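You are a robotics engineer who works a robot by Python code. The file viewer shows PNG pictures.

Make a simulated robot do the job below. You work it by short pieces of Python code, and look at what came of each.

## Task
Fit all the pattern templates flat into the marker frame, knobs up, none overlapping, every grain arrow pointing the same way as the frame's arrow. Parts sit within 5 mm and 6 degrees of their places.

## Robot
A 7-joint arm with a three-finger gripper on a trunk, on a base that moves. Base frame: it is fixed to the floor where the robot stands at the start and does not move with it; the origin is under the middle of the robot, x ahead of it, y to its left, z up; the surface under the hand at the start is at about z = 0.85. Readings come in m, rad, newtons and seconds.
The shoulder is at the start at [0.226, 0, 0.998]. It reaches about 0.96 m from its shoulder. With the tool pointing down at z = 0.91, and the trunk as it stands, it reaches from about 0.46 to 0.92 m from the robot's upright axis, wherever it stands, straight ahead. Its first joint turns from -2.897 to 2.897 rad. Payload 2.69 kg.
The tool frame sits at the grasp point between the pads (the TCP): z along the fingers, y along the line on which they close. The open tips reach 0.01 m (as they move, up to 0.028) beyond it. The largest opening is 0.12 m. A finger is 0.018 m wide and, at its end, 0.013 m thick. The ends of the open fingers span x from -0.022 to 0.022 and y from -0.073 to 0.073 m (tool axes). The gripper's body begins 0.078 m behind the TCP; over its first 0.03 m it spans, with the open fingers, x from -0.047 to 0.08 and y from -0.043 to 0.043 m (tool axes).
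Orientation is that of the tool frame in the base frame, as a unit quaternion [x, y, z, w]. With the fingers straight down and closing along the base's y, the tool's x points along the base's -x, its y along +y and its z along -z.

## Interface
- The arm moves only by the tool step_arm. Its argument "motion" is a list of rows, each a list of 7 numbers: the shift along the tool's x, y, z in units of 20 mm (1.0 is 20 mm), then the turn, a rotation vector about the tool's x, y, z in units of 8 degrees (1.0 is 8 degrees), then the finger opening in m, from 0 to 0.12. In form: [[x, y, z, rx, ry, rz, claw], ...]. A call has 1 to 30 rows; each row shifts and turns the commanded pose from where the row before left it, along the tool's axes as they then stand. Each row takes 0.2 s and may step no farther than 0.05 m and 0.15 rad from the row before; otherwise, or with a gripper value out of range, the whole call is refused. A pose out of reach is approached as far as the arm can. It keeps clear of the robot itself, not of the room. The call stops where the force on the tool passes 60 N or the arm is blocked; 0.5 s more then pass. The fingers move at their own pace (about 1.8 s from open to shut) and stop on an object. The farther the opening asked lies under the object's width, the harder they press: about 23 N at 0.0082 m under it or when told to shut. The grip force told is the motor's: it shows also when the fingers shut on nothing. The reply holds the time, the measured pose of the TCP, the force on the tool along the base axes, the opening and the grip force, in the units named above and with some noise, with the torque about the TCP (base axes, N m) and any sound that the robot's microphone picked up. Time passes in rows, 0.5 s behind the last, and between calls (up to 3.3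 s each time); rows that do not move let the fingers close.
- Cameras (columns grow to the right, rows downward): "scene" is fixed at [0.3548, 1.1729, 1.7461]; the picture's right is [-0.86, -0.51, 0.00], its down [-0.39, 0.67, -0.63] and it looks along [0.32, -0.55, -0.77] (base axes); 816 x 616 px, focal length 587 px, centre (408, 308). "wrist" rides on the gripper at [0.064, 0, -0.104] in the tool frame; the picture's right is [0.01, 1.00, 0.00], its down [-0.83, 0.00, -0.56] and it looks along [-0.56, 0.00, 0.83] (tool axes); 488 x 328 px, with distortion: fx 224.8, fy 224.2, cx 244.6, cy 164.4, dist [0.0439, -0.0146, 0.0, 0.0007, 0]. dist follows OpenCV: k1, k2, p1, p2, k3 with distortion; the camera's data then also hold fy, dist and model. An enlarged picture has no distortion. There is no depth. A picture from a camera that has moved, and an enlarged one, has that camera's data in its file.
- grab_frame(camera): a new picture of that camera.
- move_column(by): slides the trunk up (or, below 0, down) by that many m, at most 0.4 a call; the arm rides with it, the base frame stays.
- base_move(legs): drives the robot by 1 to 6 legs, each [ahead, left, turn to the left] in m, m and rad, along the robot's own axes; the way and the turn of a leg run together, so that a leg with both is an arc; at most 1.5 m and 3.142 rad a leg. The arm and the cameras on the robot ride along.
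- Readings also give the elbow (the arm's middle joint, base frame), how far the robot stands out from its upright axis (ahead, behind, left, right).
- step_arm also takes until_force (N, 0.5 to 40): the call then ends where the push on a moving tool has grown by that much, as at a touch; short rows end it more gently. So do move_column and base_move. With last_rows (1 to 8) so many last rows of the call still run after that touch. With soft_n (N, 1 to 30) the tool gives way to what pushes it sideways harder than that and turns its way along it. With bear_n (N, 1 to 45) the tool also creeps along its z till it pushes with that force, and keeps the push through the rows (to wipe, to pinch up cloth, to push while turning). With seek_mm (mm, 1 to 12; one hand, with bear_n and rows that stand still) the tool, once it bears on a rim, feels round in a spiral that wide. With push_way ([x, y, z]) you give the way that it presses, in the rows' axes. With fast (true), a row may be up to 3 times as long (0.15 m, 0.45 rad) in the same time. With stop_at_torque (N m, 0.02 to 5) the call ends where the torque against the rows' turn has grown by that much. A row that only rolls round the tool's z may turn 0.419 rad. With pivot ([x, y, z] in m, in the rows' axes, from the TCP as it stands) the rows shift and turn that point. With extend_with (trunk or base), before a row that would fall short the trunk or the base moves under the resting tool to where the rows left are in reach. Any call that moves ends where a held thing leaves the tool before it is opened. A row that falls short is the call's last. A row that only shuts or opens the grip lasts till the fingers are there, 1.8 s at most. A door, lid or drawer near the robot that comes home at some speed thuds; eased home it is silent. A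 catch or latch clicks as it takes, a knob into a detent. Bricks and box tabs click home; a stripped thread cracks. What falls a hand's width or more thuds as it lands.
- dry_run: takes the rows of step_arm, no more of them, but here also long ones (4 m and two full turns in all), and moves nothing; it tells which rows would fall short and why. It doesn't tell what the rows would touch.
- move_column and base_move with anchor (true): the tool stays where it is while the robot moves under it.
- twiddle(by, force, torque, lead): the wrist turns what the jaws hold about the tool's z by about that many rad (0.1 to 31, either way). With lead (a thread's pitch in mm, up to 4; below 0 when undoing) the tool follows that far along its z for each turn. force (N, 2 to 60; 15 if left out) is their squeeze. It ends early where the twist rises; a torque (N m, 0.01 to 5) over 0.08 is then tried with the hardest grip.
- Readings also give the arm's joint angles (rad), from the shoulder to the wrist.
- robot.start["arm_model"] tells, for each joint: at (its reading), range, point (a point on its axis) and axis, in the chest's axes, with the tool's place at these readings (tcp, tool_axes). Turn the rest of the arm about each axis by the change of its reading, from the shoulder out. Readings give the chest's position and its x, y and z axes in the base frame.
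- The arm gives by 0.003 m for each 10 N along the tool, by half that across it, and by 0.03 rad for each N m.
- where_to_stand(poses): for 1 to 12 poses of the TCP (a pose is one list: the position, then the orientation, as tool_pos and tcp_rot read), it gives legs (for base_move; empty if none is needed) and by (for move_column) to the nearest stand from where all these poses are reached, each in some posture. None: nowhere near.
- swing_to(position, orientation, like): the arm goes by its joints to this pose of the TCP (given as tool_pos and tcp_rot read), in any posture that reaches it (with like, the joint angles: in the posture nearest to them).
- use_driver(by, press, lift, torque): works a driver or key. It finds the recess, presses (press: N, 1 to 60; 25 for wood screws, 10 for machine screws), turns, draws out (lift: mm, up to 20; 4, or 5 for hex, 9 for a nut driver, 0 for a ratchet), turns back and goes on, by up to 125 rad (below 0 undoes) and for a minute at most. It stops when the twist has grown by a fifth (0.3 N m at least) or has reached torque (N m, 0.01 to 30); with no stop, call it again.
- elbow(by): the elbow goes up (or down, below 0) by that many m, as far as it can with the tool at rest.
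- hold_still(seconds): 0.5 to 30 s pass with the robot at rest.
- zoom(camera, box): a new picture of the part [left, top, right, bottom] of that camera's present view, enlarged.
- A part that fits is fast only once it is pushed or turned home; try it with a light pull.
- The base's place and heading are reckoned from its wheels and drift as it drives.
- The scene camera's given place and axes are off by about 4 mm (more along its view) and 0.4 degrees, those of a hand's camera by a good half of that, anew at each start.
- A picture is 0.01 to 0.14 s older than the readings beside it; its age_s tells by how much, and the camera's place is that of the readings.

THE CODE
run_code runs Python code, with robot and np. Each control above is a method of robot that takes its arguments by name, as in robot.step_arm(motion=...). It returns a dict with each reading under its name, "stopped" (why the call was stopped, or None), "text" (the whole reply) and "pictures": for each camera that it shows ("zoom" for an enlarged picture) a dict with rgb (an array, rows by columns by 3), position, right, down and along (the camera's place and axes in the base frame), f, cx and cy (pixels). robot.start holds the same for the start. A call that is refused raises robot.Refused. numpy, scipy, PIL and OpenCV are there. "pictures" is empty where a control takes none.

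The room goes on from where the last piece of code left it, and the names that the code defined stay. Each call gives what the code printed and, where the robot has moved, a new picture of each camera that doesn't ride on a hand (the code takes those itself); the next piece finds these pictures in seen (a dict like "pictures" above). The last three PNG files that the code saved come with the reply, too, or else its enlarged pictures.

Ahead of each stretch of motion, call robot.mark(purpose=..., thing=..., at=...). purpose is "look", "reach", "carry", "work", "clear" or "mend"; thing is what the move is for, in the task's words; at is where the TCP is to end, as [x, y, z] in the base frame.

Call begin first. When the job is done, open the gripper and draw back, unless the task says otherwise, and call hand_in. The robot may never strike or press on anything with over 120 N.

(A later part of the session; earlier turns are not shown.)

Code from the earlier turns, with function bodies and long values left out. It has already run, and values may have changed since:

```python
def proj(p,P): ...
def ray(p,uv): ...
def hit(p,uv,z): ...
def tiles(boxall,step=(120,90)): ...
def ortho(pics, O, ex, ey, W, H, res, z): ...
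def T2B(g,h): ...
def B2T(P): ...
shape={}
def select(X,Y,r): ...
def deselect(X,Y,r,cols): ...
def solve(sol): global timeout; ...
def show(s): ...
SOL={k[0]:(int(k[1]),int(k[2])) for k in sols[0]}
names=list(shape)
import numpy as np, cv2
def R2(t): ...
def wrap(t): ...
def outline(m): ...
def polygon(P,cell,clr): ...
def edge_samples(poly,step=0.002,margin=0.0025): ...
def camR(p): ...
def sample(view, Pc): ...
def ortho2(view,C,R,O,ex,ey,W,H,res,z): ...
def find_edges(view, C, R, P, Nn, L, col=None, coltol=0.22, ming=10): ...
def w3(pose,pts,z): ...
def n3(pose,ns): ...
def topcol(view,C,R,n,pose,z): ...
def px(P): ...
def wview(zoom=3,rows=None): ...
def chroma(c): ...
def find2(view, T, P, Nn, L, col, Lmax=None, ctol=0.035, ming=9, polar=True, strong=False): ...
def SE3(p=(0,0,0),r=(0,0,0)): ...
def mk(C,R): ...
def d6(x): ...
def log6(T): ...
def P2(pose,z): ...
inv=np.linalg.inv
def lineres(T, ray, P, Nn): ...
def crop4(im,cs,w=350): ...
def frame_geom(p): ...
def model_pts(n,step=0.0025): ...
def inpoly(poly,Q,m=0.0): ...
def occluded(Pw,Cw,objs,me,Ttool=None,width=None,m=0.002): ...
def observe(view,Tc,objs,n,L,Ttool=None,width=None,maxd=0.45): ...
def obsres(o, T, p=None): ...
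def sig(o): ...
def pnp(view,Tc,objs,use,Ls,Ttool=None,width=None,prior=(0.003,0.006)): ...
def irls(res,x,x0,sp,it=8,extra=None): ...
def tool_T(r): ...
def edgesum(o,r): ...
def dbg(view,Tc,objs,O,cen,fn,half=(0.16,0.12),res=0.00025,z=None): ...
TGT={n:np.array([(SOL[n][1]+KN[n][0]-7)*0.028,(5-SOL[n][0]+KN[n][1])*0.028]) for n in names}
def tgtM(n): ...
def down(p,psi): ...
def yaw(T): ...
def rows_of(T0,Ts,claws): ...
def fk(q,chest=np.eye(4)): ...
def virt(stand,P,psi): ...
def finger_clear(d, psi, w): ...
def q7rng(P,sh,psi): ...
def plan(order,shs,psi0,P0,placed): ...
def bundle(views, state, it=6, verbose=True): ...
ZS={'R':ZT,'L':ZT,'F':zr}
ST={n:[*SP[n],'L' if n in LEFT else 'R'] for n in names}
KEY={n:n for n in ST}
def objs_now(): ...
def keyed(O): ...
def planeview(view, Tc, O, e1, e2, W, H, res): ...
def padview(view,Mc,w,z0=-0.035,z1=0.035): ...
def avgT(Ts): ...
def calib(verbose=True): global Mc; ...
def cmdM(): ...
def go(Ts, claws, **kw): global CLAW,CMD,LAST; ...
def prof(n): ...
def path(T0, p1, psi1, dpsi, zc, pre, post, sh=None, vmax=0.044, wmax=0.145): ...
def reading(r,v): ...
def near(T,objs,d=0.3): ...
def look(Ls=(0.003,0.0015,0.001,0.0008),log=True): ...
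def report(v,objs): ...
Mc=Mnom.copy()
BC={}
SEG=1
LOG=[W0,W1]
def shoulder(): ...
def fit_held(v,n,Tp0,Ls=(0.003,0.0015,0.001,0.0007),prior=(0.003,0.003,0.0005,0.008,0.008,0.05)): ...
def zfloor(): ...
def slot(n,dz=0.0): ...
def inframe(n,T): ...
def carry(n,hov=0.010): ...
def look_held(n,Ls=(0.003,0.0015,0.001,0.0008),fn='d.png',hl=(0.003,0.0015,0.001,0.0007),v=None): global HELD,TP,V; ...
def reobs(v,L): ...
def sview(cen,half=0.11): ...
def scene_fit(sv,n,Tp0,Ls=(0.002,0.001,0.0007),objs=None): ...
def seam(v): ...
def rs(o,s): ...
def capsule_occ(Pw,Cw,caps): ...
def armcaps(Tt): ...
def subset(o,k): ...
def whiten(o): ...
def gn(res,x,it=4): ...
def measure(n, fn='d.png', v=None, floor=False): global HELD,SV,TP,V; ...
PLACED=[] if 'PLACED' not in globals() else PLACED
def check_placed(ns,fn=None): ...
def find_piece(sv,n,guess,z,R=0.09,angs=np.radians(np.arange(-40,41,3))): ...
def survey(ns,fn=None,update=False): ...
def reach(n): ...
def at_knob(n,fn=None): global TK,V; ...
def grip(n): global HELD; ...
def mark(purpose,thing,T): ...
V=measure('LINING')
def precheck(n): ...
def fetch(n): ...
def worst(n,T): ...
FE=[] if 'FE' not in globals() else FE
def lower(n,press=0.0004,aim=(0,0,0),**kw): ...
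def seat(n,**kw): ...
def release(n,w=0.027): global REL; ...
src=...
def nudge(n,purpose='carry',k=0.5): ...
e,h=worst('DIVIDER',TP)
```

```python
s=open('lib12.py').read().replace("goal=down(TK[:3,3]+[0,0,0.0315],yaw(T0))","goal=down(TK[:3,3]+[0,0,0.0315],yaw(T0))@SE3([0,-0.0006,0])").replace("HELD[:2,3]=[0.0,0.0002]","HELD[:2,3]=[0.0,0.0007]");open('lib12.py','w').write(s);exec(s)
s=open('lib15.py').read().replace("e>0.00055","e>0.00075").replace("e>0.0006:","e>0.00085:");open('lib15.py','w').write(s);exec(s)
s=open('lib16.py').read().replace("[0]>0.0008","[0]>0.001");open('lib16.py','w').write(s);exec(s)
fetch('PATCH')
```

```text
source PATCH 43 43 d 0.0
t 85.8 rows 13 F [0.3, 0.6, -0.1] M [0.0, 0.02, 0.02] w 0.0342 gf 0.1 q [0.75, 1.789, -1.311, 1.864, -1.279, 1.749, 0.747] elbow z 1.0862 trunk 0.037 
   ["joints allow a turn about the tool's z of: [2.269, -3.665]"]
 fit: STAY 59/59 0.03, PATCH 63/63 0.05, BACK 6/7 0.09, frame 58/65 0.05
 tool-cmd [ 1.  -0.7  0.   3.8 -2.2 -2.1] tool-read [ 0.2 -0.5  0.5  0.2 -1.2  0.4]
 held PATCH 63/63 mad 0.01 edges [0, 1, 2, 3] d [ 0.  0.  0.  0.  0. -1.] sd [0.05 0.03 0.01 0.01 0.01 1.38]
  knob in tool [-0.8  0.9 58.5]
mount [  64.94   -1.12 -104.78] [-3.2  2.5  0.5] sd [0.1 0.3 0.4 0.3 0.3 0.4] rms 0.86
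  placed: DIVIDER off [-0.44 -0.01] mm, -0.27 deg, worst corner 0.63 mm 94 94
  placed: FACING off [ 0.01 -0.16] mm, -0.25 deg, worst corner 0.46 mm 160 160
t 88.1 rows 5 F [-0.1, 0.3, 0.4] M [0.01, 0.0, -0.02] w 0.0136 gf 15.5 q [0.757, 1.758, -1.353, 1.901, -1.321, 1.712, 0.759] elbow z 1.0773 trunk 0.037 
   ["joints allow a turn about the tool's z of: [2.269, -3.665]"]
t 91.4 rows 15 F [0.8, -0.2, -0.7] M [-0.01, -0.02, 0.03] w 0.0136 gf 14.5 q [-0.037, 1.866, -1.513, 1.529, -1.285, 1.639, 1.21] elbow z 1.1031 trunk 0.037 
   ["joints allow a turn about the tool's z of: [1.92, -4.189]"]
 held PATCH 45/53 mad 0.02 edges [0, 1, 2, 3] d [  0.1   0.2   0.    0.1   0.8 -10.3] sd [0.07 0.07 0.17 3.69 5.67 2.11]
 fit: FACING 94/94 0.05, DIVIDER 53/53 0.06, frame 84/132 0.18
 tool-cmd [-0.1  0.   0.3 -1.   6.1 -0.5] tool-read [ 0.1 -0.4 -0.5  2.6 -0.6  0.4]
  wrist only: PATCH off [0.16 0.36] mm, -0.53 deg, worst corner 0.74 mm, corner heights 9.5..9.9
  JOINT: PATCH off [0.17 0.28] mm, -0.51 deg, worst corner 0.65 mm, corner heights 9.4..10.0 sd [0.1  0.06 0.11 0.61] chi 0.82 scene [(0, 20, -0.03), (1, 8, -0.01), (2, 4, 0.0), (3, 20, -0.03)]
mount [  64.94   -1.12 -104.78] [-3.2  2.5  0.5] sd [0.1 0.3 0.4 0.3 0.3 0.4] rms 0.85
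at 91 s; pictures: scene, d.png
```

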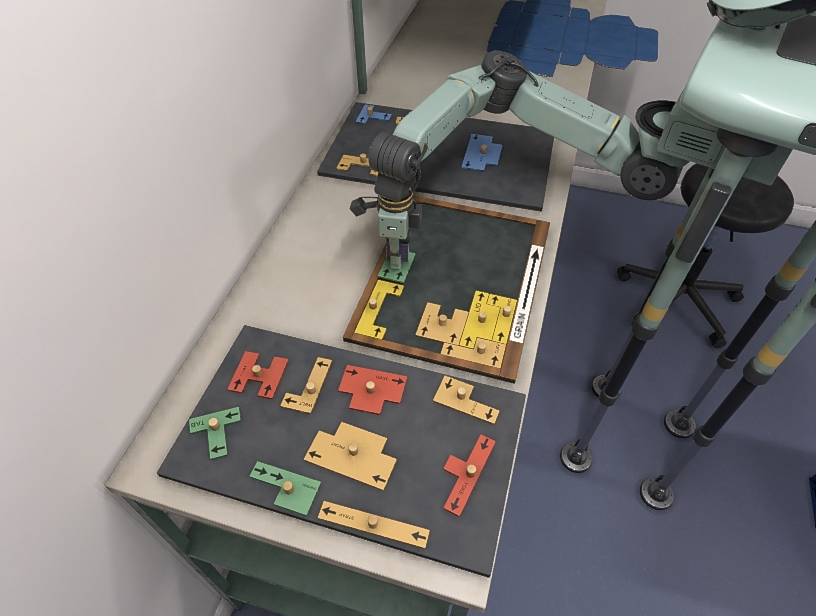

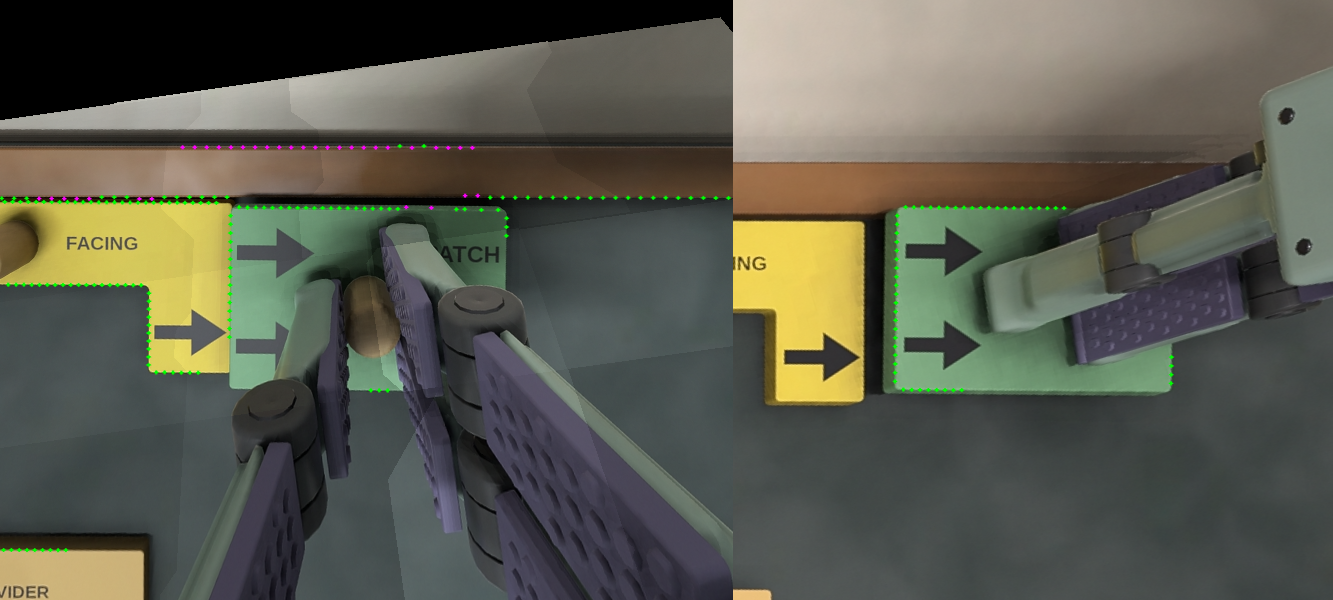

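```python
seat('PATCH');fetch('COLLAR')
```

```text
adj [-0.01  0.15  0.  ]
t 92.9 rows 6 F [-0.2, -0.9, -0.6] M [0.02, 0.03, -0.05] w 0.0136 gf 14.7 q [-0.04, 1.854, -1.524, 1.534, -1.29, 1.63, 1.204] elbow z 1.101 trunk 0.037 
   ["joints allow a turn about the tool's z of: [1.92, -4.189]"]
 held PATCH 53/53 mad 0.01 edges [0, 1, 2, 3] d [-0.  -0.1 -0.1  2.8  0.2 -2.9] sd [0.07 0.06 0.15 3.7  5.63 1.94]
 fit: FACING 93/93 0.04, DIVIDER 50/50 0.03, frame 92/147 0.12
 tool-cmd [-0.3 -0.2 -0.3 -2.  -1.8  0.1] tool-read [ 0.7  0.1 -0.6  0.4 -0.2  1.8]
  wrist only: PATCH off [-0.25 -0.56] mm, -0.17 deg, worst corner 0.69 mm, corner heights 0.1..0.6
  JOINT: PATCH off [-0.31 -0.56] mm, -0.14 deg, worst corner 0.66 mm, corner heights -0.0..0.7 sd [0.09 0.07 0.1  0.59] chi 0.97 scene [(0, 20, -0.08), (2, 4, -0.1), (3, 20, 0.06)]
mount [  64.95   -1.11 -104.79] [-3.2  2.4  0.5] sd [0.1 0.3 0.4 0.3 0.3 0.4] rms 0.86
  knob in hand [ 0.1  0.8 31.5]
t 94.4 rows 3 F [-0.3, 0.1, 0.2] M [0.0, -0.02, 0.01] w 0.0268 gf 0.0 q [-0.045, 1.888, -1.494, 1.503, -1.258, 1.669, 1.19] elbow z 1.1126 trunk 0.037 
   ["joints allow a turn about the tool's z of: [1.92, -4.189]"]
 fit: FACING 85/85 0.05, DIVIDER 52/52 0.03, frame 125/158 0.06
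 tool-cmd [-0.9  0.1  0.4 -1.3 -0.4 -0.6] tool-read [-0.2  0.2  1.1  1.7  0.7  2. ]
 held PATCH 66/66 mad 0.03 edges [0, 1, 2, 3] d [ 0.  -0.4 -0.   0.   0.   0.6] sd [0.04 0.03 0.01 0.01 0.01 1.34]
  released: PATCH off [-0.29 -0.99] mm, -0.11 deg, worst corner 1.07 mm
shifted at release?
Traceback (most recent call last):
  File "code50", line 2, in <module>
    seat('PATCH');fetch('COLLAR')
    ~~~~^^^^^^^^^
SystemExit
at 94 s; pictures: scene, e.png, d.png
```

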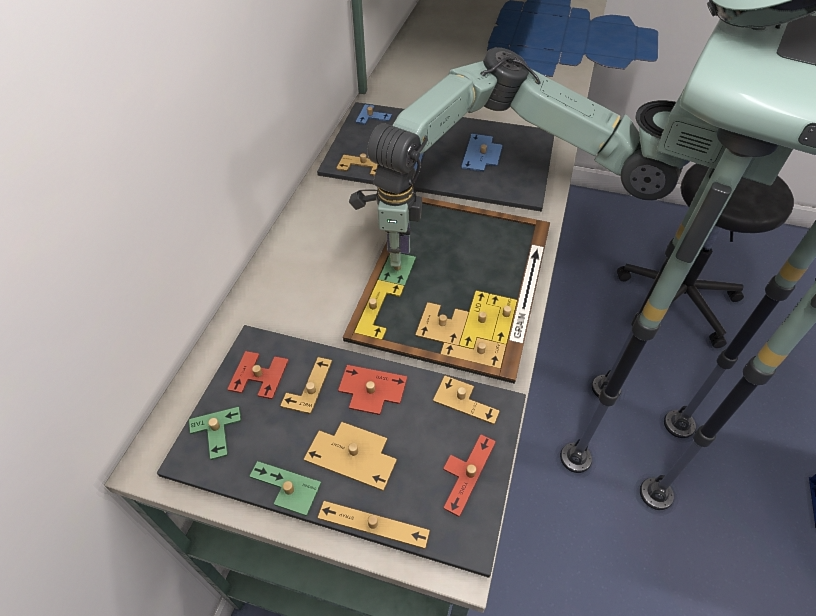

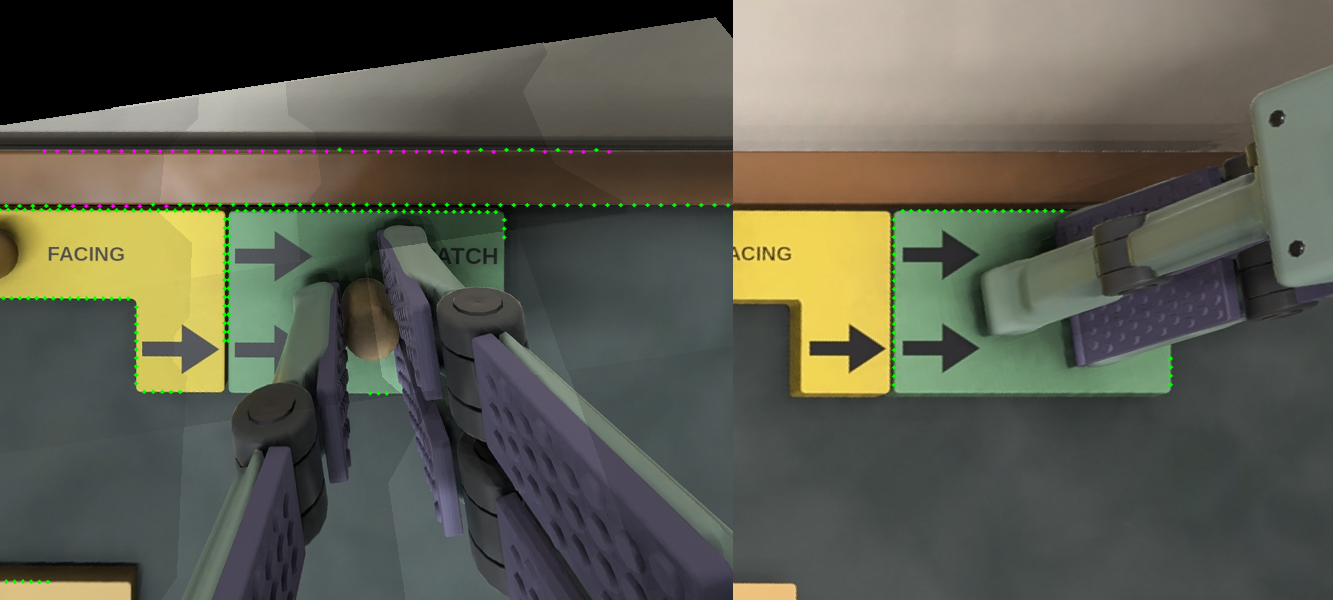

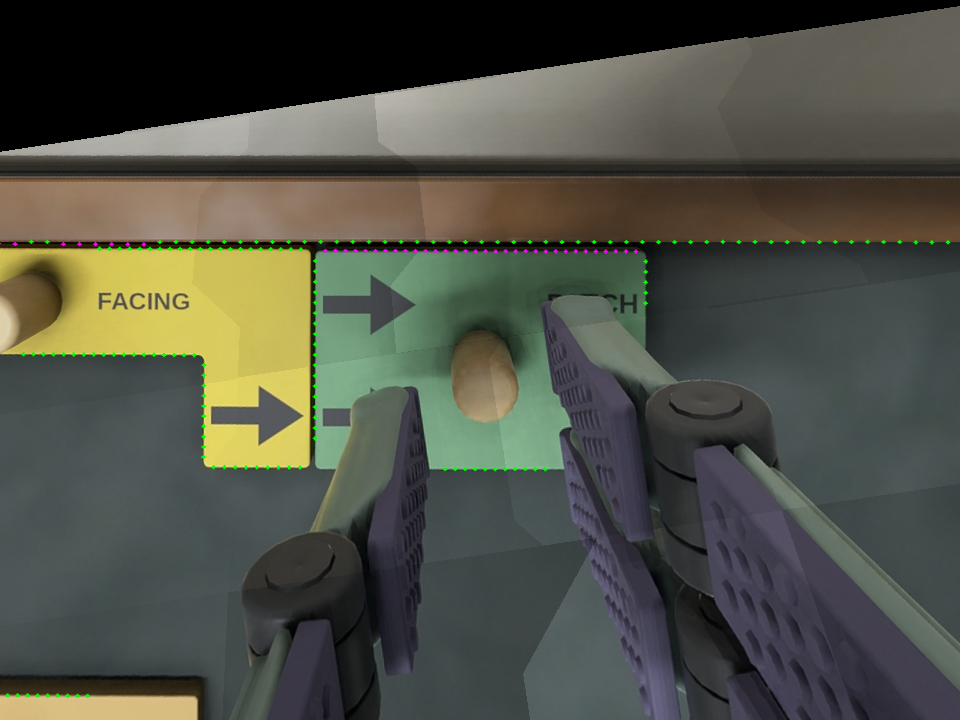

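```python
ST[KEY['PATCH']][:3]=(lambda T:[T[0,3],T[1,3],yaw(T)])(slot('PATCH')@P2([-0.00029,-0.00099,np.radians(-0.11)],0))
src=r'''
AIM={n:np.zeros(3) for n in names} if 'AIM' not in globals() else AIM
def nominal(n,dz=0.0):
    f=ST['frame'];q=np.array(f[:2])+R2(f[2])@TGT[n]
    return P2([*q,f[2]],ZS['P']+dz)
def slot(n,dz=0.0): return nominal(n,dz)@P2(AIM[n],0)
GRID={}
for n in names:
    for i,j in zip(*np.nonzero(shape[n])): GRID[(int(SOL[n][0]+i),int(SOL[n][1]+j))]=n
CON=[]
for (r_,c_),n in GRID.items():
    for dr,dc in ((0,1),(0,-1),(1,0),(-1,0)):
        m=GRID.get((r_+dr,c_+dc))
        if m==n or (m is not None and m<n): continue
        nv=np.array([dc,-dr],float);mid=np.array([c_+.5-7,5-r_-.5])+nv/2
        for e in (-.45,.45): CON.append((n,m,nv,(mid+e*np.abs(nv[::-1]))*0.028))
def offs():
    ob=objs_now();o={}
    for n in names:
        if n in PLACED and KEY[n]: e=inv(nominal(n))@ob[n];o[n]=np.array([e[0,3],e[1,3],yaw(e)])
    return o
def gapsof(o,only=None):
    def dsp(n,p):
        if n is None: return np.zeros(2)
        q=p-TGT[n];return o[n][:2]+o[n][2]*np.array([-q[1],q[0]])
    return np.array([0.0014+nv@(dsp(m,p)-dsp(n,p)) for n,m,nv,p in CON if only is None or only(n,m)])
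def replan(show=None):
    o=offs();free=[n for n in names if n not in o];sel=lambda n,m:n in free or m in free
    def g(x): return gapsof({**o,**{n:x[3*i:3*i+3]*[1e-3,1e-3,2e-2] for i,n in enumerate(free)}},sel)*1e3
    x0=np.zeros(3*len(free));g0=g(x0);J=np.stack([g(e)-g0 for e in np.eye(len(x0))],1)
    from scipy.optimize import minimize
    def cost(x): e=np.exp(-4*(g0+J@x-1.4));return e.sum()+2*x@x,-4*J.T@e+4*x
    x=minimize(cost,x0,jac=True,method='BFGS').x
    for i,n in enumerate(free): AIM[n]=x[3*i:3*i+3]*[1e-3,1e-3,2e-2]
    print('  least gap to come %.2f mm'%(g0+J@x).min(),{n:(AIM[n]*[1e3,1e3,57.3]).round(2).tolist() for n in (show or free)})
def fetch(n):
    precheck(n);reach(n);at_knob(n);check_placed(PLACED[-2:]);replan([n]);grip(n);carry(n);measure(n);calib()
    for w in LOG[8:-6]: w.pop('tiles',None)
'''
open('lib17.py','w').write(src);exec(src)
s=open('lib15.py').read().replace("press=0.0003,**kw","press=0.0005,**kw");open('lib15.py','w').write(s);exec(s)
s=open('lib16.py').read().replace("    if o is None or good<0.7*o['tot'] or","    if o is not None and good>=0.7*o['tot']: ST[k][:3]=[Tq[0,3],Tq[1,3],yaw(Tq)]\n    if o is None or good<0.6*o['tot'] or");open('lib16.py','w').write(s);exec(s)
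replan()
fetch('COLLAR')
```

```text
least gap to come 0.94 mm {'TAB': [-0.03, -0.51, 0.35], 'GUSSET': [-0.09, -0.11, -0.2], 'WELT': [-0.1, 0.04, -0.12], 'BINDING': [-0.1, -0.61, -0.31], 'FRONT': [-0.06, -0.06, 0.09], 'BASE': [-0.11, -0.22, 0.19], 'STRAP': [-0.2, -0.32, -0.05], 'YOKE': [0.02, -0.25, 0.03], 'COVER': [-0.01, -0.01, 0.0], 'COLLAR': [-0.23, -0.48, -0.11], 'LOOP': [-0.04, -0.05, 0.05], 'FLAP': [-0.04, -0.0, 0.02], 'STAY': [-0.01, -0.07, 0.1], 'BACK': [-0.05, -0.1, 0.02]}
  source COLLAR 70 70 d 0.0
t 97.1 rows 11 F [-0.1, 0.5, 1.2] M [-0.01, 0.02, 0.0] w 0.0334 gf 0.1 q [0.298, 1.798, -1.463, 1.035, -1.429, 1.775, -0.531] elbow z 1.085 trunk 0.037 
   ["joints allow a turn about the tool's z of: [3.491, -2.443]"]
 fit: COLLAR 87/87 0.03, STAY 28/28 0.05
 tool-cmd [-1.1 -0.  -0.9  0.2  0.1 -0.5] tool-read [-0.9  0.2 -0.4  1.4 -1.4  0.5]
 held COLLAR 88/88 mad 0.03 edges [0, 2, 3, 4, 6, 7] d [ 0.   0.  -0.   0.  -0.   0.3] sd [0.04 0.04 0.01 0.01 0.01 1.25]
  knob in tool [ 1.1  0.1 59.4]
mount [  64.89   -1.12 -104.73] [-3.2  2.4  0.3] sd [0.1 0.3 0.4 0.3 0.3 0.4] rms 0.87
  placed: FACING off [ 0.04 -0.17] mm, -0.25 deg, worst corner 0.47 mm 160 160
  placed: PATCH off [-0.28 -0.95] mm, -0.04 deg, worst corner 0.98 mm 72 72
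  least gap to come 0.98 mm {'COLLAR': [-0.22, -0.46, -0.09]}
t 99.3 rows 5 F [-1.0, 0.2, -0.4] M [0.01, 0.01, -0.01] w 0.0138 gf 14.3 q [0.312, 1.761, -1.482, 1.073, -1.447, 1.737, -0.513] elbow z 1.0715 trunk 0.037 
   ["joints allow a turn about the tool's z of: [3.491, -2.443]"]
t 103.6 rows 19 F [-0.8, 0.1, 0.0] M [-0.02, 0.0, -0.02] w 0.0138 gf 15.3 q [-0.024, 1.899, -1.464, 1.798, -1.23, 1.599, 2.169] elbow z 1.1211 trunk 0.037 
   ["joints allow a turn about the tool's z of: [0.873, -5.236]"]
 held COLLAR 53/60 mad 0.01 edges [0, 2, 3, 4, 6] d [ -0.5  -0.3   0.2  -0.4  -3.6 -15.6] sd [0.06 0.25 0.17 4.9  3.04 2.27]
 fit: LID 14/14 0.02, PATCH 10/10 0.09, FACING 53/53 0.04, DIVIDER 38/38 0.03, frame 52/57 0.09
 tool-cmd [ 0.5 -0.4  0.3 -0.1  3.3  1.3] tool-read [ 0.   0.1  0.6 -0.3 -0.7  2.4]
  wrist only: COLLAR off [-0.45  0.57] mm, -0.92 deg, worst corner 1.46 mm, corner heights 9.7..10.4
  JOINT: COLLAR off [-0.49  0.21] mm, -0.96 deg, worst corner 1.14 mm, corner heights 9.8..9.9 sd [0.07 0.08 0.12 0.88] chi 0.36 scene [(0, 10, 0.04), (1, 9, -0.03), (2, 20, -0.05), (7, 4, -0.04)]
mount [  64.89   -1.12 -104.73] [-3.2  2.4  0.4] sd [0.1 0.3 0.4 0.3 0.3 0.4] rms 0.86
at 104 s; pictures: scene, d.png
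```

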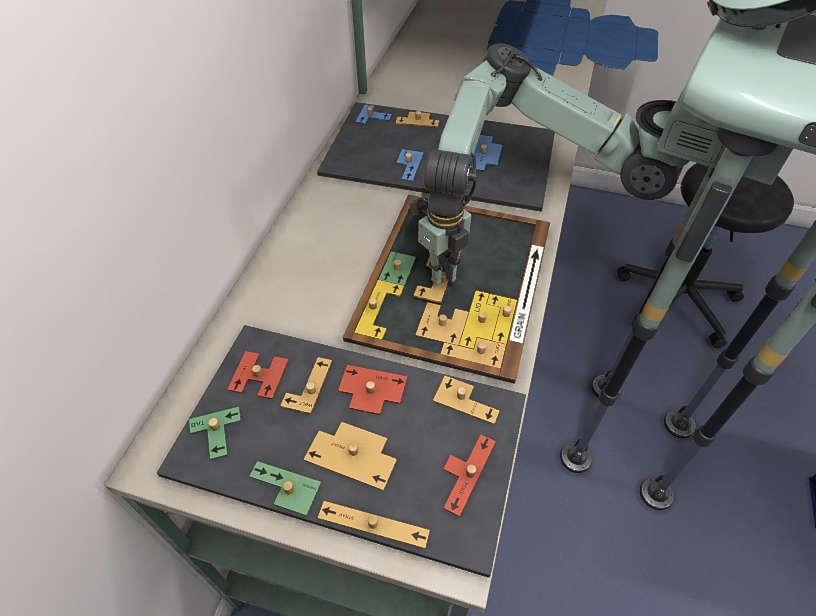

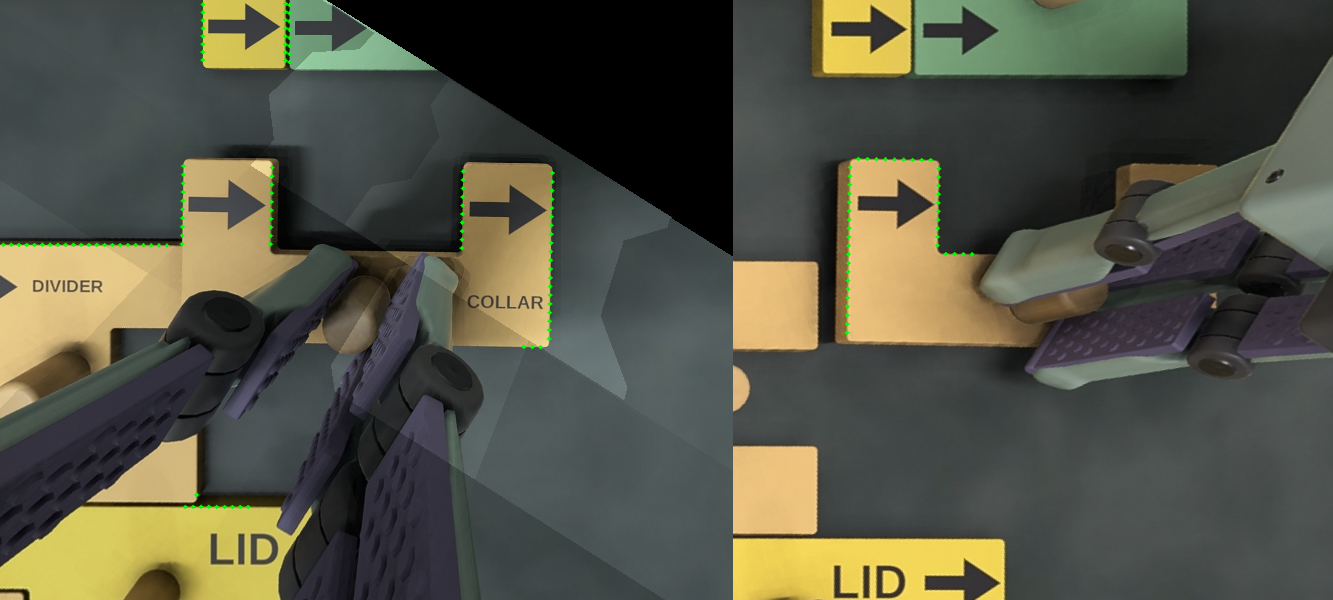

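```python
seat('COLLAR');fetch('BACK')
```

```text
adj [0.42 0.23 0.  ]
t 105.0 rows 6 F [0.6, 0.2, 1.1] M [-0.03, 0.01, -0.02] w 0.0138 gf 14.8 q [-0.024, 1.887, -1.478, 1.808, -1.244, 1.587, 2.157] elbow z 1.1151 trunk 0.037 
   ["joints allow a turn about the tool's z of: [0.873, -5.236]"]
 held COLLAR 59/60 mad 0.02 edges [0, 2, 3, 4, 6, 7] d [-0.   0.1  0.1  0.8 -3.4  0.5] sd [0.05 0.1  0.12 4.49 2.7  1.85]
 fit: LID 10/10 0.02, PATCH 9/9 0.10, FACING 41/41 0.06, DIVIDER 40/40 0.02, frame 46/49 0.09
 tool-cmd [-0.2 -0.5 -0.7 -0.3  3.5 -0.4] tool-read [-0.7  0.1 -0.3 -0.   0.5  1.1]
  wrist only: COLLAR off [-0.4   0.24] mm, 0.17 deg, worst corner 0.52 mm, corner heights 0.3..0.9
  JOINT: COLLAR off [-0.46 -0.01] mm, 0.07 deg, worst corner 0.51 mm, corner heights 0.3..0.5 sd [0.07 0.07 0.11 0.9 ] chi 0.37 scene [(0, 10, 0.1), (1, 9, -0.05), (2, 20, -0.09), (7, 4, -0.08)]
mount [  64.89   -1.11 -104.72] [-3.2  2.4  0.4] sd [0.1 0.3 0.4 0.3 0.3 0.4] rms 0.86
  knob in hand [-0.6  0.6 31.4]
t 106.4 rows 3 F [-0.1, -0.6, 0.1] M [0.01, 0.02, 0.01] w 0.0272 gf 0.2 q [-0.024, 1.915, -1.429, 1.78, -1.208, 1.634, 2.149] elbow z 1.1232 trunk 0.037 
   ["joints allow a turn about the tool's z of: [0.873, -5.236]"]
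 fit: LID 41/41 0.05, PATCH 10/10 0.07, FACING 66/66 0.02, CUFF 7/7 0.01, LINING 33/33 0.03, DIVIDER 29/29 0.03, frame 68/75 0.11
 tool-cmd [-0.4  0.2  0.6  1.   2.7 -1.1] tool-read [ 1.3  0.4  0.6  0.  -1.1  0.7]
 held COLLAR 81/81 mad 0.03 edges [0, 2, 3, 4, 6, 7] d [ 0.2  0.   0.   0.  -0.   2.6] sd [0.04 0.04 0.01 0.01 0.01 1.34]
  released: COLLAR off [-0.29  0.03] mm, 0.22 deg, worst corner 0.45 mm
  source BACK 24 24 d 0.0
t 109.5 rows 13 F [0.2, 0.1, -0.7] M [-0.01, 0.01, -0.04] w 0.034 gf 0.0 q [1.175, 1.813, -1.246, 2.089, -1.196, 1.719, 2.047] elbow z 1.0949 trunk 0.037 
   ["joints allow a turn about the tool's z of: [1.047, -5.061]"]
 fit: STAY 86/86 0.02, BACK 75/75 0.04
 tool-cmd [ 0.4 -0.6 -0.9  4.5 -3.9  2. ] tool-read [-0.5 -0.4 -0.1 -1.5 -1.6  1. ]
 held BACK 76/76 mad 0.04 edges [1, 2, 3, 4, 5, 6, 7] d [-0.   0.   0.  -0.  -0.  -0.1] sd [0.05 0.03 0.01 0.01 0.01 0.74]
  knob in tool [-0.1  0.9 59.4]
mount [  64.89   -1.12 -104.71] [-3.3  2.3  0.5] sd [0.1 0.3 0.4 0.3 0.3 0.4] rms 0.87
  placed: PATCH off [-0.31 -0.97] mm, -0.05 deg, worst corner 1.01 mm 72 72
  placed: COLLAR off [-0.41 -0.02] mm, 0.15 deg, worst corner 0.52 mm 99 99
  least gap to come 0.95 mm {'BACK': [-0.06, -0.09, 0.02]}
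t 111.7 rows 5 F [0.0, 0.0, -1.4] M [0.01, -0.03, 0.01] w 0.0134 gf 15.2 q [1.18, 1.784, -1.302, 2.124, -1.248, 1.679, 2.056] elbow z 1.0829 trunk 0.037 
   ["joints allow a turn about the tool's z of: [1.047, -5.061]"]
t 117.8 rows 29 F [0.0, 0.6, 0.3] M [-0.03, 0.01, 0.02] w 0.0134 gf 14.9 q [0.133, 1.799, -1.253, 2.231, -1.196, 1.676, 0.127] elbow z 1.09 trunk 0.037 
   ["joints allow a turn about the tool's z of: [2.967, -3.142]"]
 held BACK 64/64 mad 0.01 edges [1, 2, 3, 4, 5, 7] d [ 0.   0.2  0.4  0.8 -1.2  3.8] sd [0.08 0.04 0.09 4.22 2.03 0.75]
 fit: COLLAR 66/66 0.03, LID 4/4 0.02, frame 35/35 0.01
 tool-cmd [ 0.4  0.  -0.1 -0.1 -2.2  6. ] tool-read [-0.3  0.3 -0.3  1.1  0.5 -0.8]
  wrist only: BACK off [-0.23  0.17] mm, -0.11 deg, worst corner 0.30 mm, corner heights 10.3..10.7
  JOINT: BACK off [-0.26  0.11] mm, -0.12 deg, worst corner 0.35 mm, corner heights 10.0..10.8 sd [0.12 0.05 0.15 0.27] chi 0.29 scene [(0, 10, -0.01), (1, 10, 0.06), (2, 20, -0.0), (3, 54, 0.11), (7, 32, 0.06)]
mount [  64.88   -1.1  -104.71] [-3.3  2.3  0.5] sd [0.1 0.3 0.4 0.3 0.3 0.4] rms 0.86
at 118 s; pictures: scene, e.png, d.png
```

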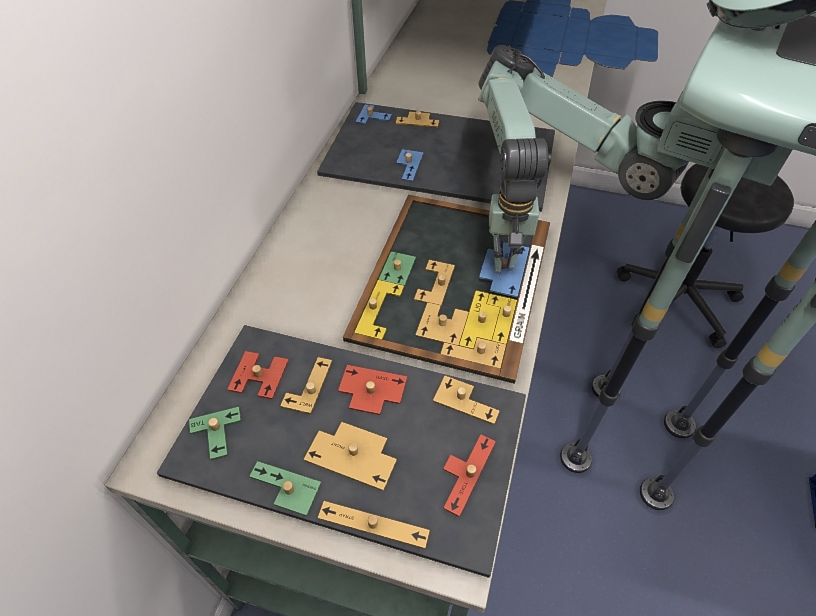

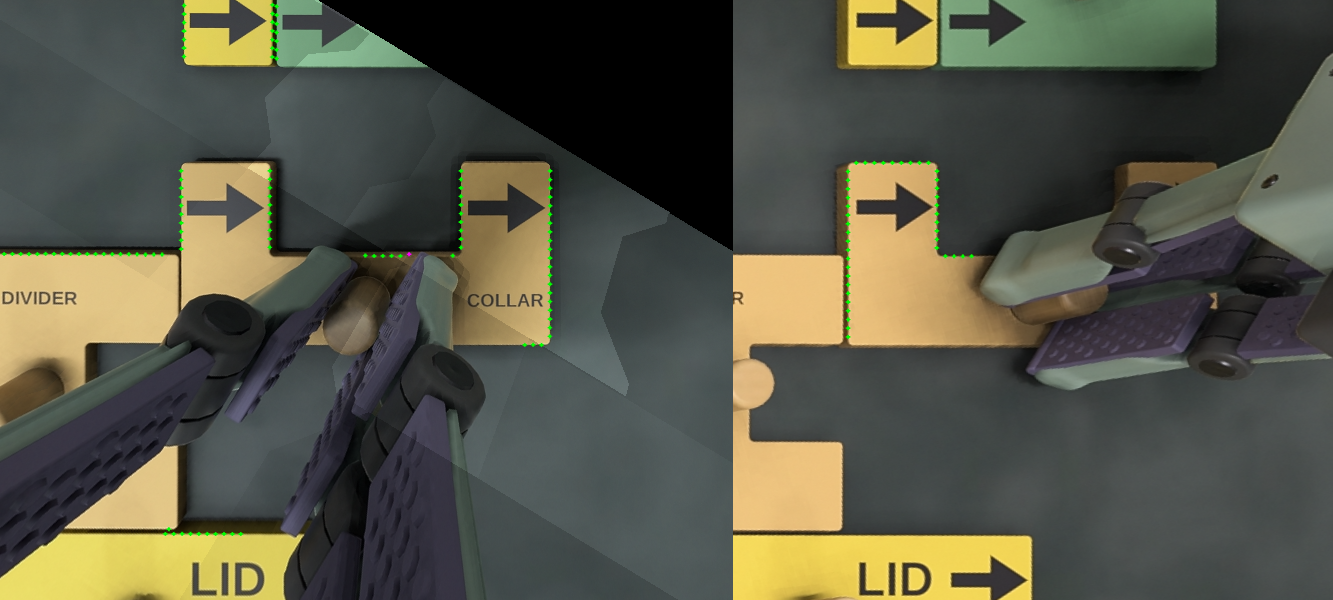

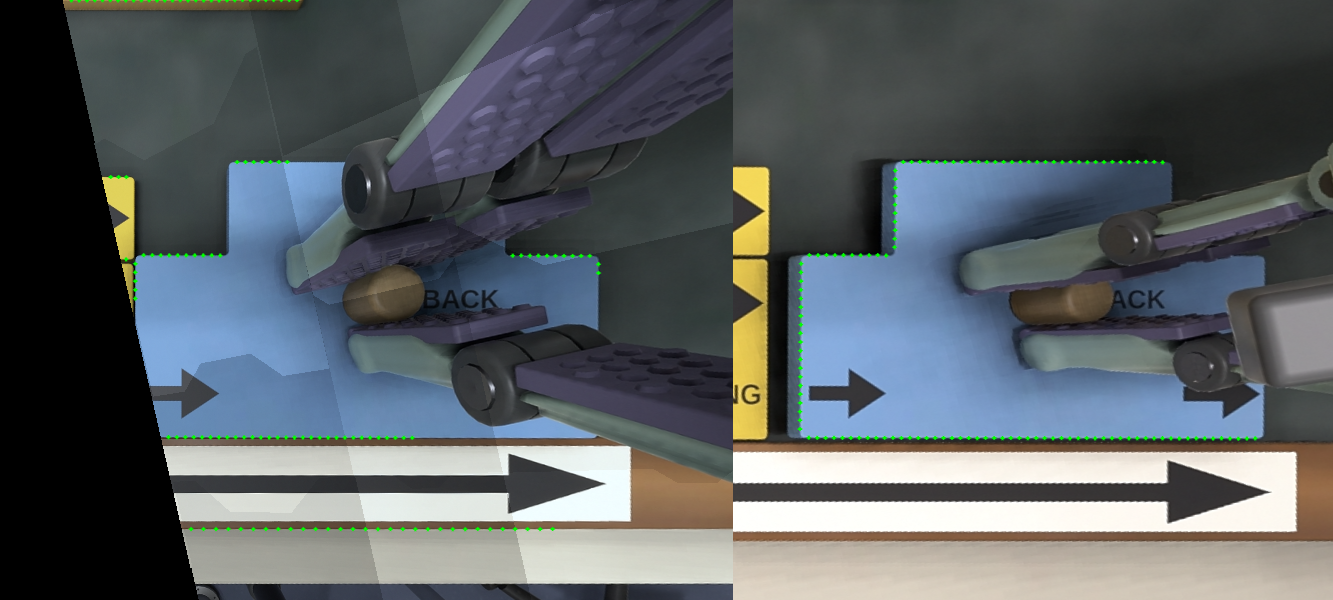

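```python
seat('BACK');fetch('STAY')
```

```text
adj [0.03 0.23 0.  ]
t 119.4 rows 6 F [1.1, -0.2, 2.8] M [-0.05, 0.05, 0.0] w 0.0134 gf 15.1 q [0.134, 1.787, -1.276, 2.241, -1.216, 1.662, 0.127] elbow z 1.09 trunk 0.037 
   ["joints allow a turn about the tool's z of: [2.967, -3.142]"]
 held BACK 64/64 mad 0.01 edges [1, 2, 3, 4, 5, 7] d [ 0.  -0.   0.  -3.   2.3  0.5] sd [0.08 0.04 0.09 4.23 2.02 0.74]
 fit: COLLAR 62/62 0.03, frame 50/50 0.02
 tool-cmd [-0.3  0.2 -0.6  2.1 -1.3  5.4] tool-read [-0.5  0.5 -0.2  0.5 -0.8 -0.6]
  wrist only: BACK off [0.32 0.28] mm, -0.08 deg, worst corner 0.38 mm, corner heights 0.1..0.1
  JOINT: BACK off [0.32 0.27] mm, -0.08 deg, worst corner 0.38 mm, corner heights -0.1..0.1 sd [0.11 0.05 0.14 0.27] chi 0.36 scene [(0, 10, 0.05), (1, 10, 0.03), (2, 20, -0.04), (3, 54, 0.04), (7, 32, 0.01)]
mount [  64.87   -1.09 -104.69] [-3.3  2.3  0.5] sd [0.1 0.3 0.4 0.3 0.3 0.4] rms 0.86
  knob in hand [-0.1  0.8 31.1]
t 120.9 rows 3 F [0.9, 0.2, -0.8] M [0.03, 0.0, -0.03] w 0.0265 gf 0.1 q [0.134, 1.82, -1.216, 2.21, -1.159, 1.695, 0.11] elbow z 1.099 trunk 0.037 
   ["joints allow a turn about the tool's z of: [2.967, -3.142]"]
 fit: COLLAR 70/70 0.02, PATCH 13/13 0.14, frame 84/87 0.02
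 tool-cmd [-0.5 -0.5 -0.1  0.6  0.1 -3. ] tool-read [-0.2 -0.4 -0.4  0.3  2.5  0.5]
 held BACK 78/78 mad 0.02 edges [1, 2, 3, 4, 5, 6, 7] d [-0.  -0.   0.  -0.  -0.   0.1] sd [0.06 0.03 0.01 0.01 0.01 0.7 ]
  released: BACK off [0.3  0.22] mm, -0.07 deg, worst corner 0.35 mm
  source STAY 80 80 d 0.0
t 123.8 rows 12 F [-0.1, 0.5, -0.3] M [-0.01, 0.0, 0.04] w 0.034 gf 0.0 q [0.635, 1.813, -1.4, 1.56, -1.326, 1.745, 0.11] elbow z 1.0906 trunk 0.037 
   ["joints allow a turn about the tool's z of: [2.967, -3.142]"]
 fit: FLAP 43/43 0.05, STAY 62/62 0.04, frame 81/90 0.03
 tool-cmd [-0.6 -0.3  0.3  1.6 -5.2  0.2] tool-read [ 0.3  0.3 -0.1  0.8  0.3  2.6]
 held STAY 62/62 mad 0.02 edges [1, 2, 3] d [ 0.   0.  -0.   0.  -0.   1.4] sd [0.06 0.04 0.01 0.01 0.01 0.92]
  knob in tool [ 1.   0.5 58.2]
mount [  64.85   -1.11 -104.68] [-3.2  2.2  0.6] sd [0.1 0.3 0.4 0.2 0.3 0.3] rms 0.86
  placed: COLLAR off [-0.39 -0.01] mm, 0.15 deg, worst corner 0.50 mm 99 99
  placed: BACK off [0.22 0.2 ] mm, -0.09 deg, worst corner 0.31 mm 166 166
  least gap to come 0.93 mm {'STAY': [-0.03, -0.0, 0.07]}
t 125.5 rows 5 F [-0.2, -0.3, 0.2] M [0.0, 0.0, 0.0] w 0.0141 gf 15.7 q [0.644, 1.778, -1.429, 1.595, -1.358, 1.703, 0.122] elbow z 1.0796 trunk 0.037 
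   ["joints allow a turn about the tool's z of: [2.967, -3.142]"]
t 128.8 rows 14 F [-0.3, 0.6, -0.8] M [0.0, -0.03, -0.03] w 0.0141 gf 13.4 q [0.457, 1.888, -1.302, 2.213, -1.161, 1.588, 0.991] elbow z 1.1222 trunk 0.037 
   ["joints allow a turn about the tool's z of: [2.094, -4.014]"]
 held STAY 60/60 mad 0.03 edges [0, 1, 2, 3, 5] d [  0.2  -0.2   0.1   2.8  -0.1 -14.4] sd [0.05 0.13 0.28 3.86 3.81 1.96]
 fit: BACK 72/72 0.07, frame 86/98 0.10
 tool-cmd [ 0.1  0.2 -0.2 -2.9  0.8  2.3] tool-read [ 0.1 -0.6  0.5  1.3  1.5  2.3]
  wrist only: STAY off [ 0.36 -0.02] mm, -0.92 deg, worst corner 1.09 mm, corner heights 10.0..10.6
  JOINT: STAY off [0.35 0.06] mm, -0.90 deg, worst corner 1.15 mm, corner heights 9.9..10.6 sd [0.1  0.07 0.13 0.85] chi 0.93 scene [(0, 9, 0.21), (1, 19, 0.0), (2, 9, -0.04), (4, 1, -0.03), (5, 5, 0.09)]
mount [  64.85   -1.11 -104.69] [-3.2  2.2  0.6] sd [0.1 0.3 0.4 0.2 0.3 0.3] rms 0.85
at 129 s; pictures: scene, e.png, d.png
```

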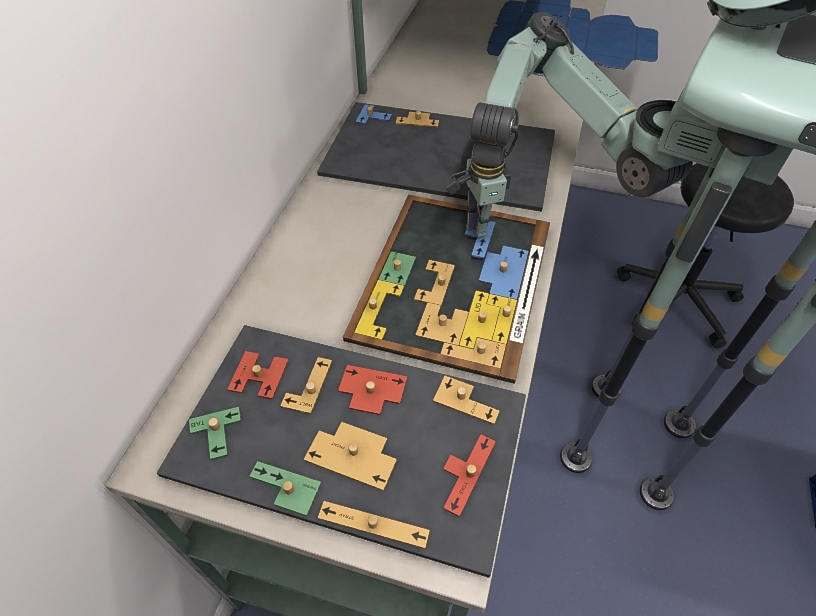

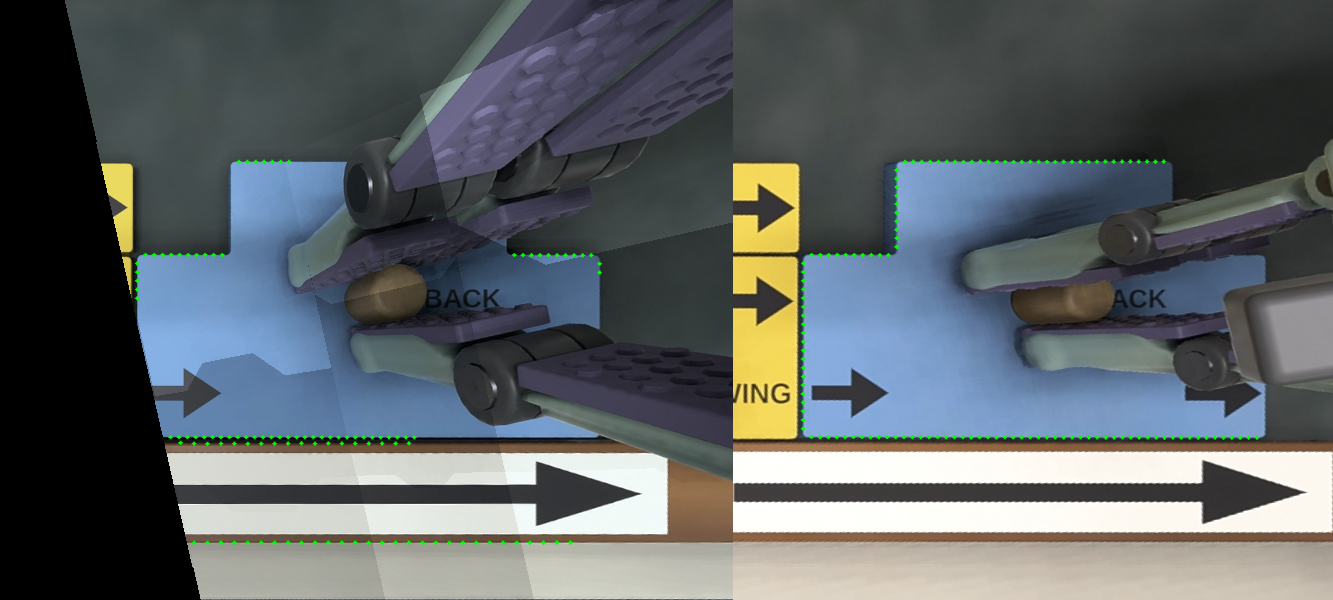

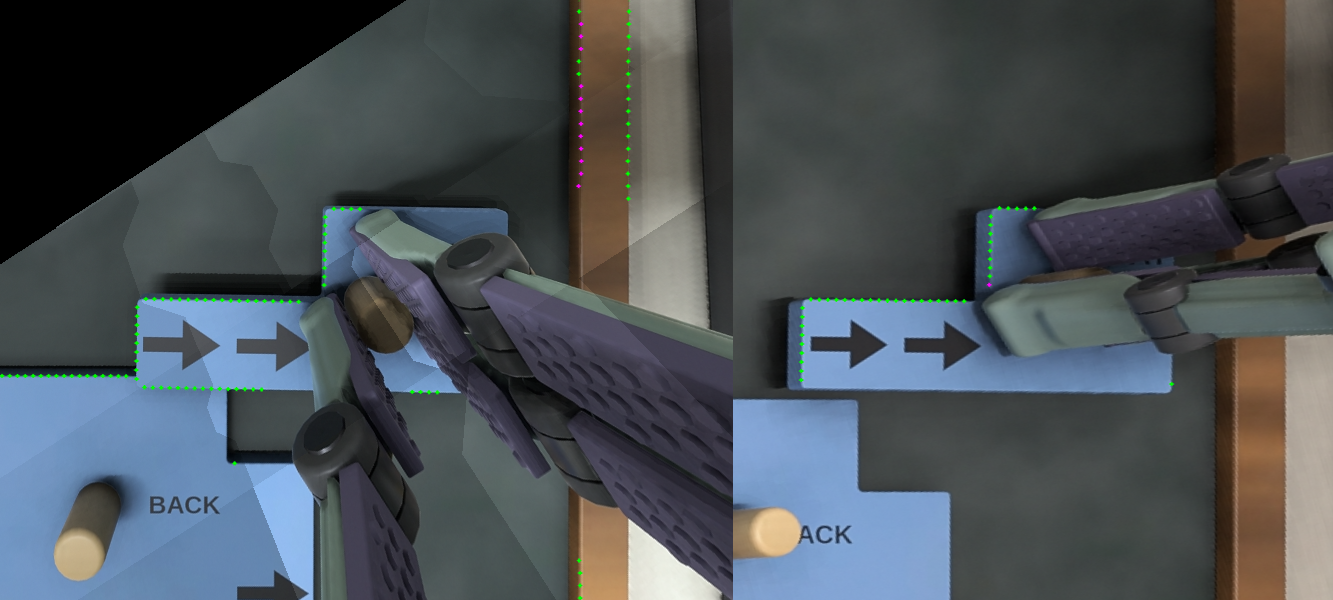

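```python
seat('STAY');fetch('FLAP')
```

```text
adj [ 0.15 -0.12  0.  ]
t 130.3 rows 6 F [-0.1, 0.2, 1.7] M [0.0, 0.05, 0.02] w 0.0141 gf 14.3 q [0.452, 1.869, -1.316, 2.222, -1.183, 1.587, 0.988] elbow z 1.1127 trunk 0.037 
   ["joints allow a turn about the tool's z of: [2.094, -4.014]"]
 held STAY 60/60 mad 0.02 edges [0, 1, 2, 3, 5] d [ 0.   0.   0.1  0.4  2.9 -0.8] sd [0.05 0.11 0.22 3.63 3.33 1.76]
 fit: BACK 76/76 0.03, frame 74/88 0.11
 tool-cmd [-0.1 -0.5 -0.7 -2.8  2.   2.8] tool-read [-0.6  0.1 -0.2 -0.2  1.7  1.8]
  wrist only: STAY off [-0.35 -0.29] mm, -0.10 deg, worst corner 0.40 mm, corner heights -0.0..0.3
  JOINT: STAY off [-0.35 -0.38] mm, -0.15 deg, worst corner 0.49 mm, corner heights -0.1..0.1 sd [0.1  0.07 0.13 0.91] chi 1.12 scene [(0, 9, 0.16), (1, 19, -0.03), (2, 9, -0.01), (5, 5, 0.08)]
mount [  64.84   -1.11 -104.68] [-3.2  2.2  0.6] sd [0.1 0.3 0.4 0.2 0.3 0.3] rms 0.86
  knob in hand [-0.2  0.7 31.4]
t 131.8 rows 3 F [-0.3, 0.2, 0.0] M [0.0, 0.04, -0.04] w 0.0266 gf 0.1 q [0.457, 1.899, -1.258, 2.19, -1.127, 1.623, 0.974] elbow z 1.1223 trunk 0.037 
   ["joints allow a turn about the tool's z of: [2.094, -4.014]"]
 fit: BACK 90/90 0.02, frame 109/116 0.06
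 tool-cmd [-0.1  0.1  0.6 -2.2  2.4  1.9] tool-read [ 0.3 -0.9 -0.5 -0.4  1.  -0.4]
 held STAY 58/58 mad 0.01 edges [1, 2, 3] d [-0.1  0.  -0.   0.   0.   0.8] sd [0.07 0.04 0.01 0.01 0.01 1.01]
  released: STAY off [-0.49 -0.34] mm, -0.10 deg, worst corner 0.54 mm
  source FLAP 95 95 d 0.1
t 134.8 rows 13 F [-0.6, -0.1, 0.6] M [0.01, -0.01, -0.01] w 0.0339 gf 0.1 q [0.771, 1.836, -1.485, 1.246, -1.342, 1.737, 0.869] elbow z 1.0957 trunk 0.037 
   ["joints allow a turn about the tool's z of: [2.269, -3.84]"]
 fit: LOOP 16/16 0.02, FLAP 53/54 0.02
 tool-cmd [-0.4  0.1 -0.7 -1.4 -4.   0.5] tool-read [ 0.2 -0.2 -0.7  0.9  0.5 -1.2]
 held FLAP 53/55 mad 0.01 edges [5, 6, 7] d [ 0.  -0.   0.   0.   0.   0.4] sd [0.03 0.06 0.01 0.01 0.01 0.92]
  knob in tool [ 0.7 -0.2 59.2]
mount [  64.85   -1.12 -104.68] [-3.2  2.2  0.6] sd [0.1 0.3 0.4 0.2 0.3 0.3] rms 0.85
  placed: BACK off [0.21 0.22] mm, -0.09 deg, worst corner 0.32 mm 166 166
  placed: STAY off [-0.47 -0.37] mm, -0.12 deg, worst corner 0.53 mm 80 80
  least gap to come 0.95 mm {'FLAP': [-0.15, -0.11, -0.06]}
t 136.5 rows 5 F [0.7, -0.2, -0.5] M [0.01, -0.01, -0.04] w 0.0139 gf 16.5 q [0.782, 1.803, -1.51, 1.283, -1.365, 1.696, 0.887] elbow z 1.0818 trunk 0.037 
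   ["joints allow a turn about the tool's z of: [2.094, -3.84]"]
t 142.4 rows 28 F [0.2, 0.2, -0.8] M [-0.01, -0.06, 0.0] w 0.0139 gf 13.8 q [0.538, 1.813, -1.309, 2.103, -1.229, 1.663, -1.018] elbow z 1.0937 trunk 0.037 
   ["joints allow a turn about the tool's z of: [4.189, -1.92]"]
 held FLAP 39/39 mad 0.01 edges [5, 6, 7] d [-0.5 -0.5 -0.2 -0.4  1.2 19.8] sd [0.19 0.08 0.43 5.42 5.23 3.01]
 fit: STAY 37/37 0.03, frame 73/74 0.17
 tool-cmd [ 0.1  0.4  0.   0.8 -0.9  3.6] tool-read [ 0.1 -0.1 -0.8  1.6 -1.1  0.5]
  wrist only: FLAP off [-0.77 -0.28] mm, 1.00 deg, worst corner 1.74 mm, corner heights 9.5..9.7
  JOINT: FLAP off [-0.85 -0.19] mm, 0.88 deg, worst corner 1.70 mm, corner heights 9.8..10.1 sd [0.14 0.07 0.16 1.17] chi 0.48 scene [(0, 9, 0.06), (1, 9, 0.03), (2, 9, 0.06), (3, 18, 0.02), (5, 10, 0.04), (7, 18, -0.02)]
mount [  64.85   -1.1  -104.68] [-3.2  2.1  0.6] sd [0.1 0.3 0.4 0.2 0.3 0.3] rms 0.85
at 142 s; pictures: scene, e.png, d.png
```

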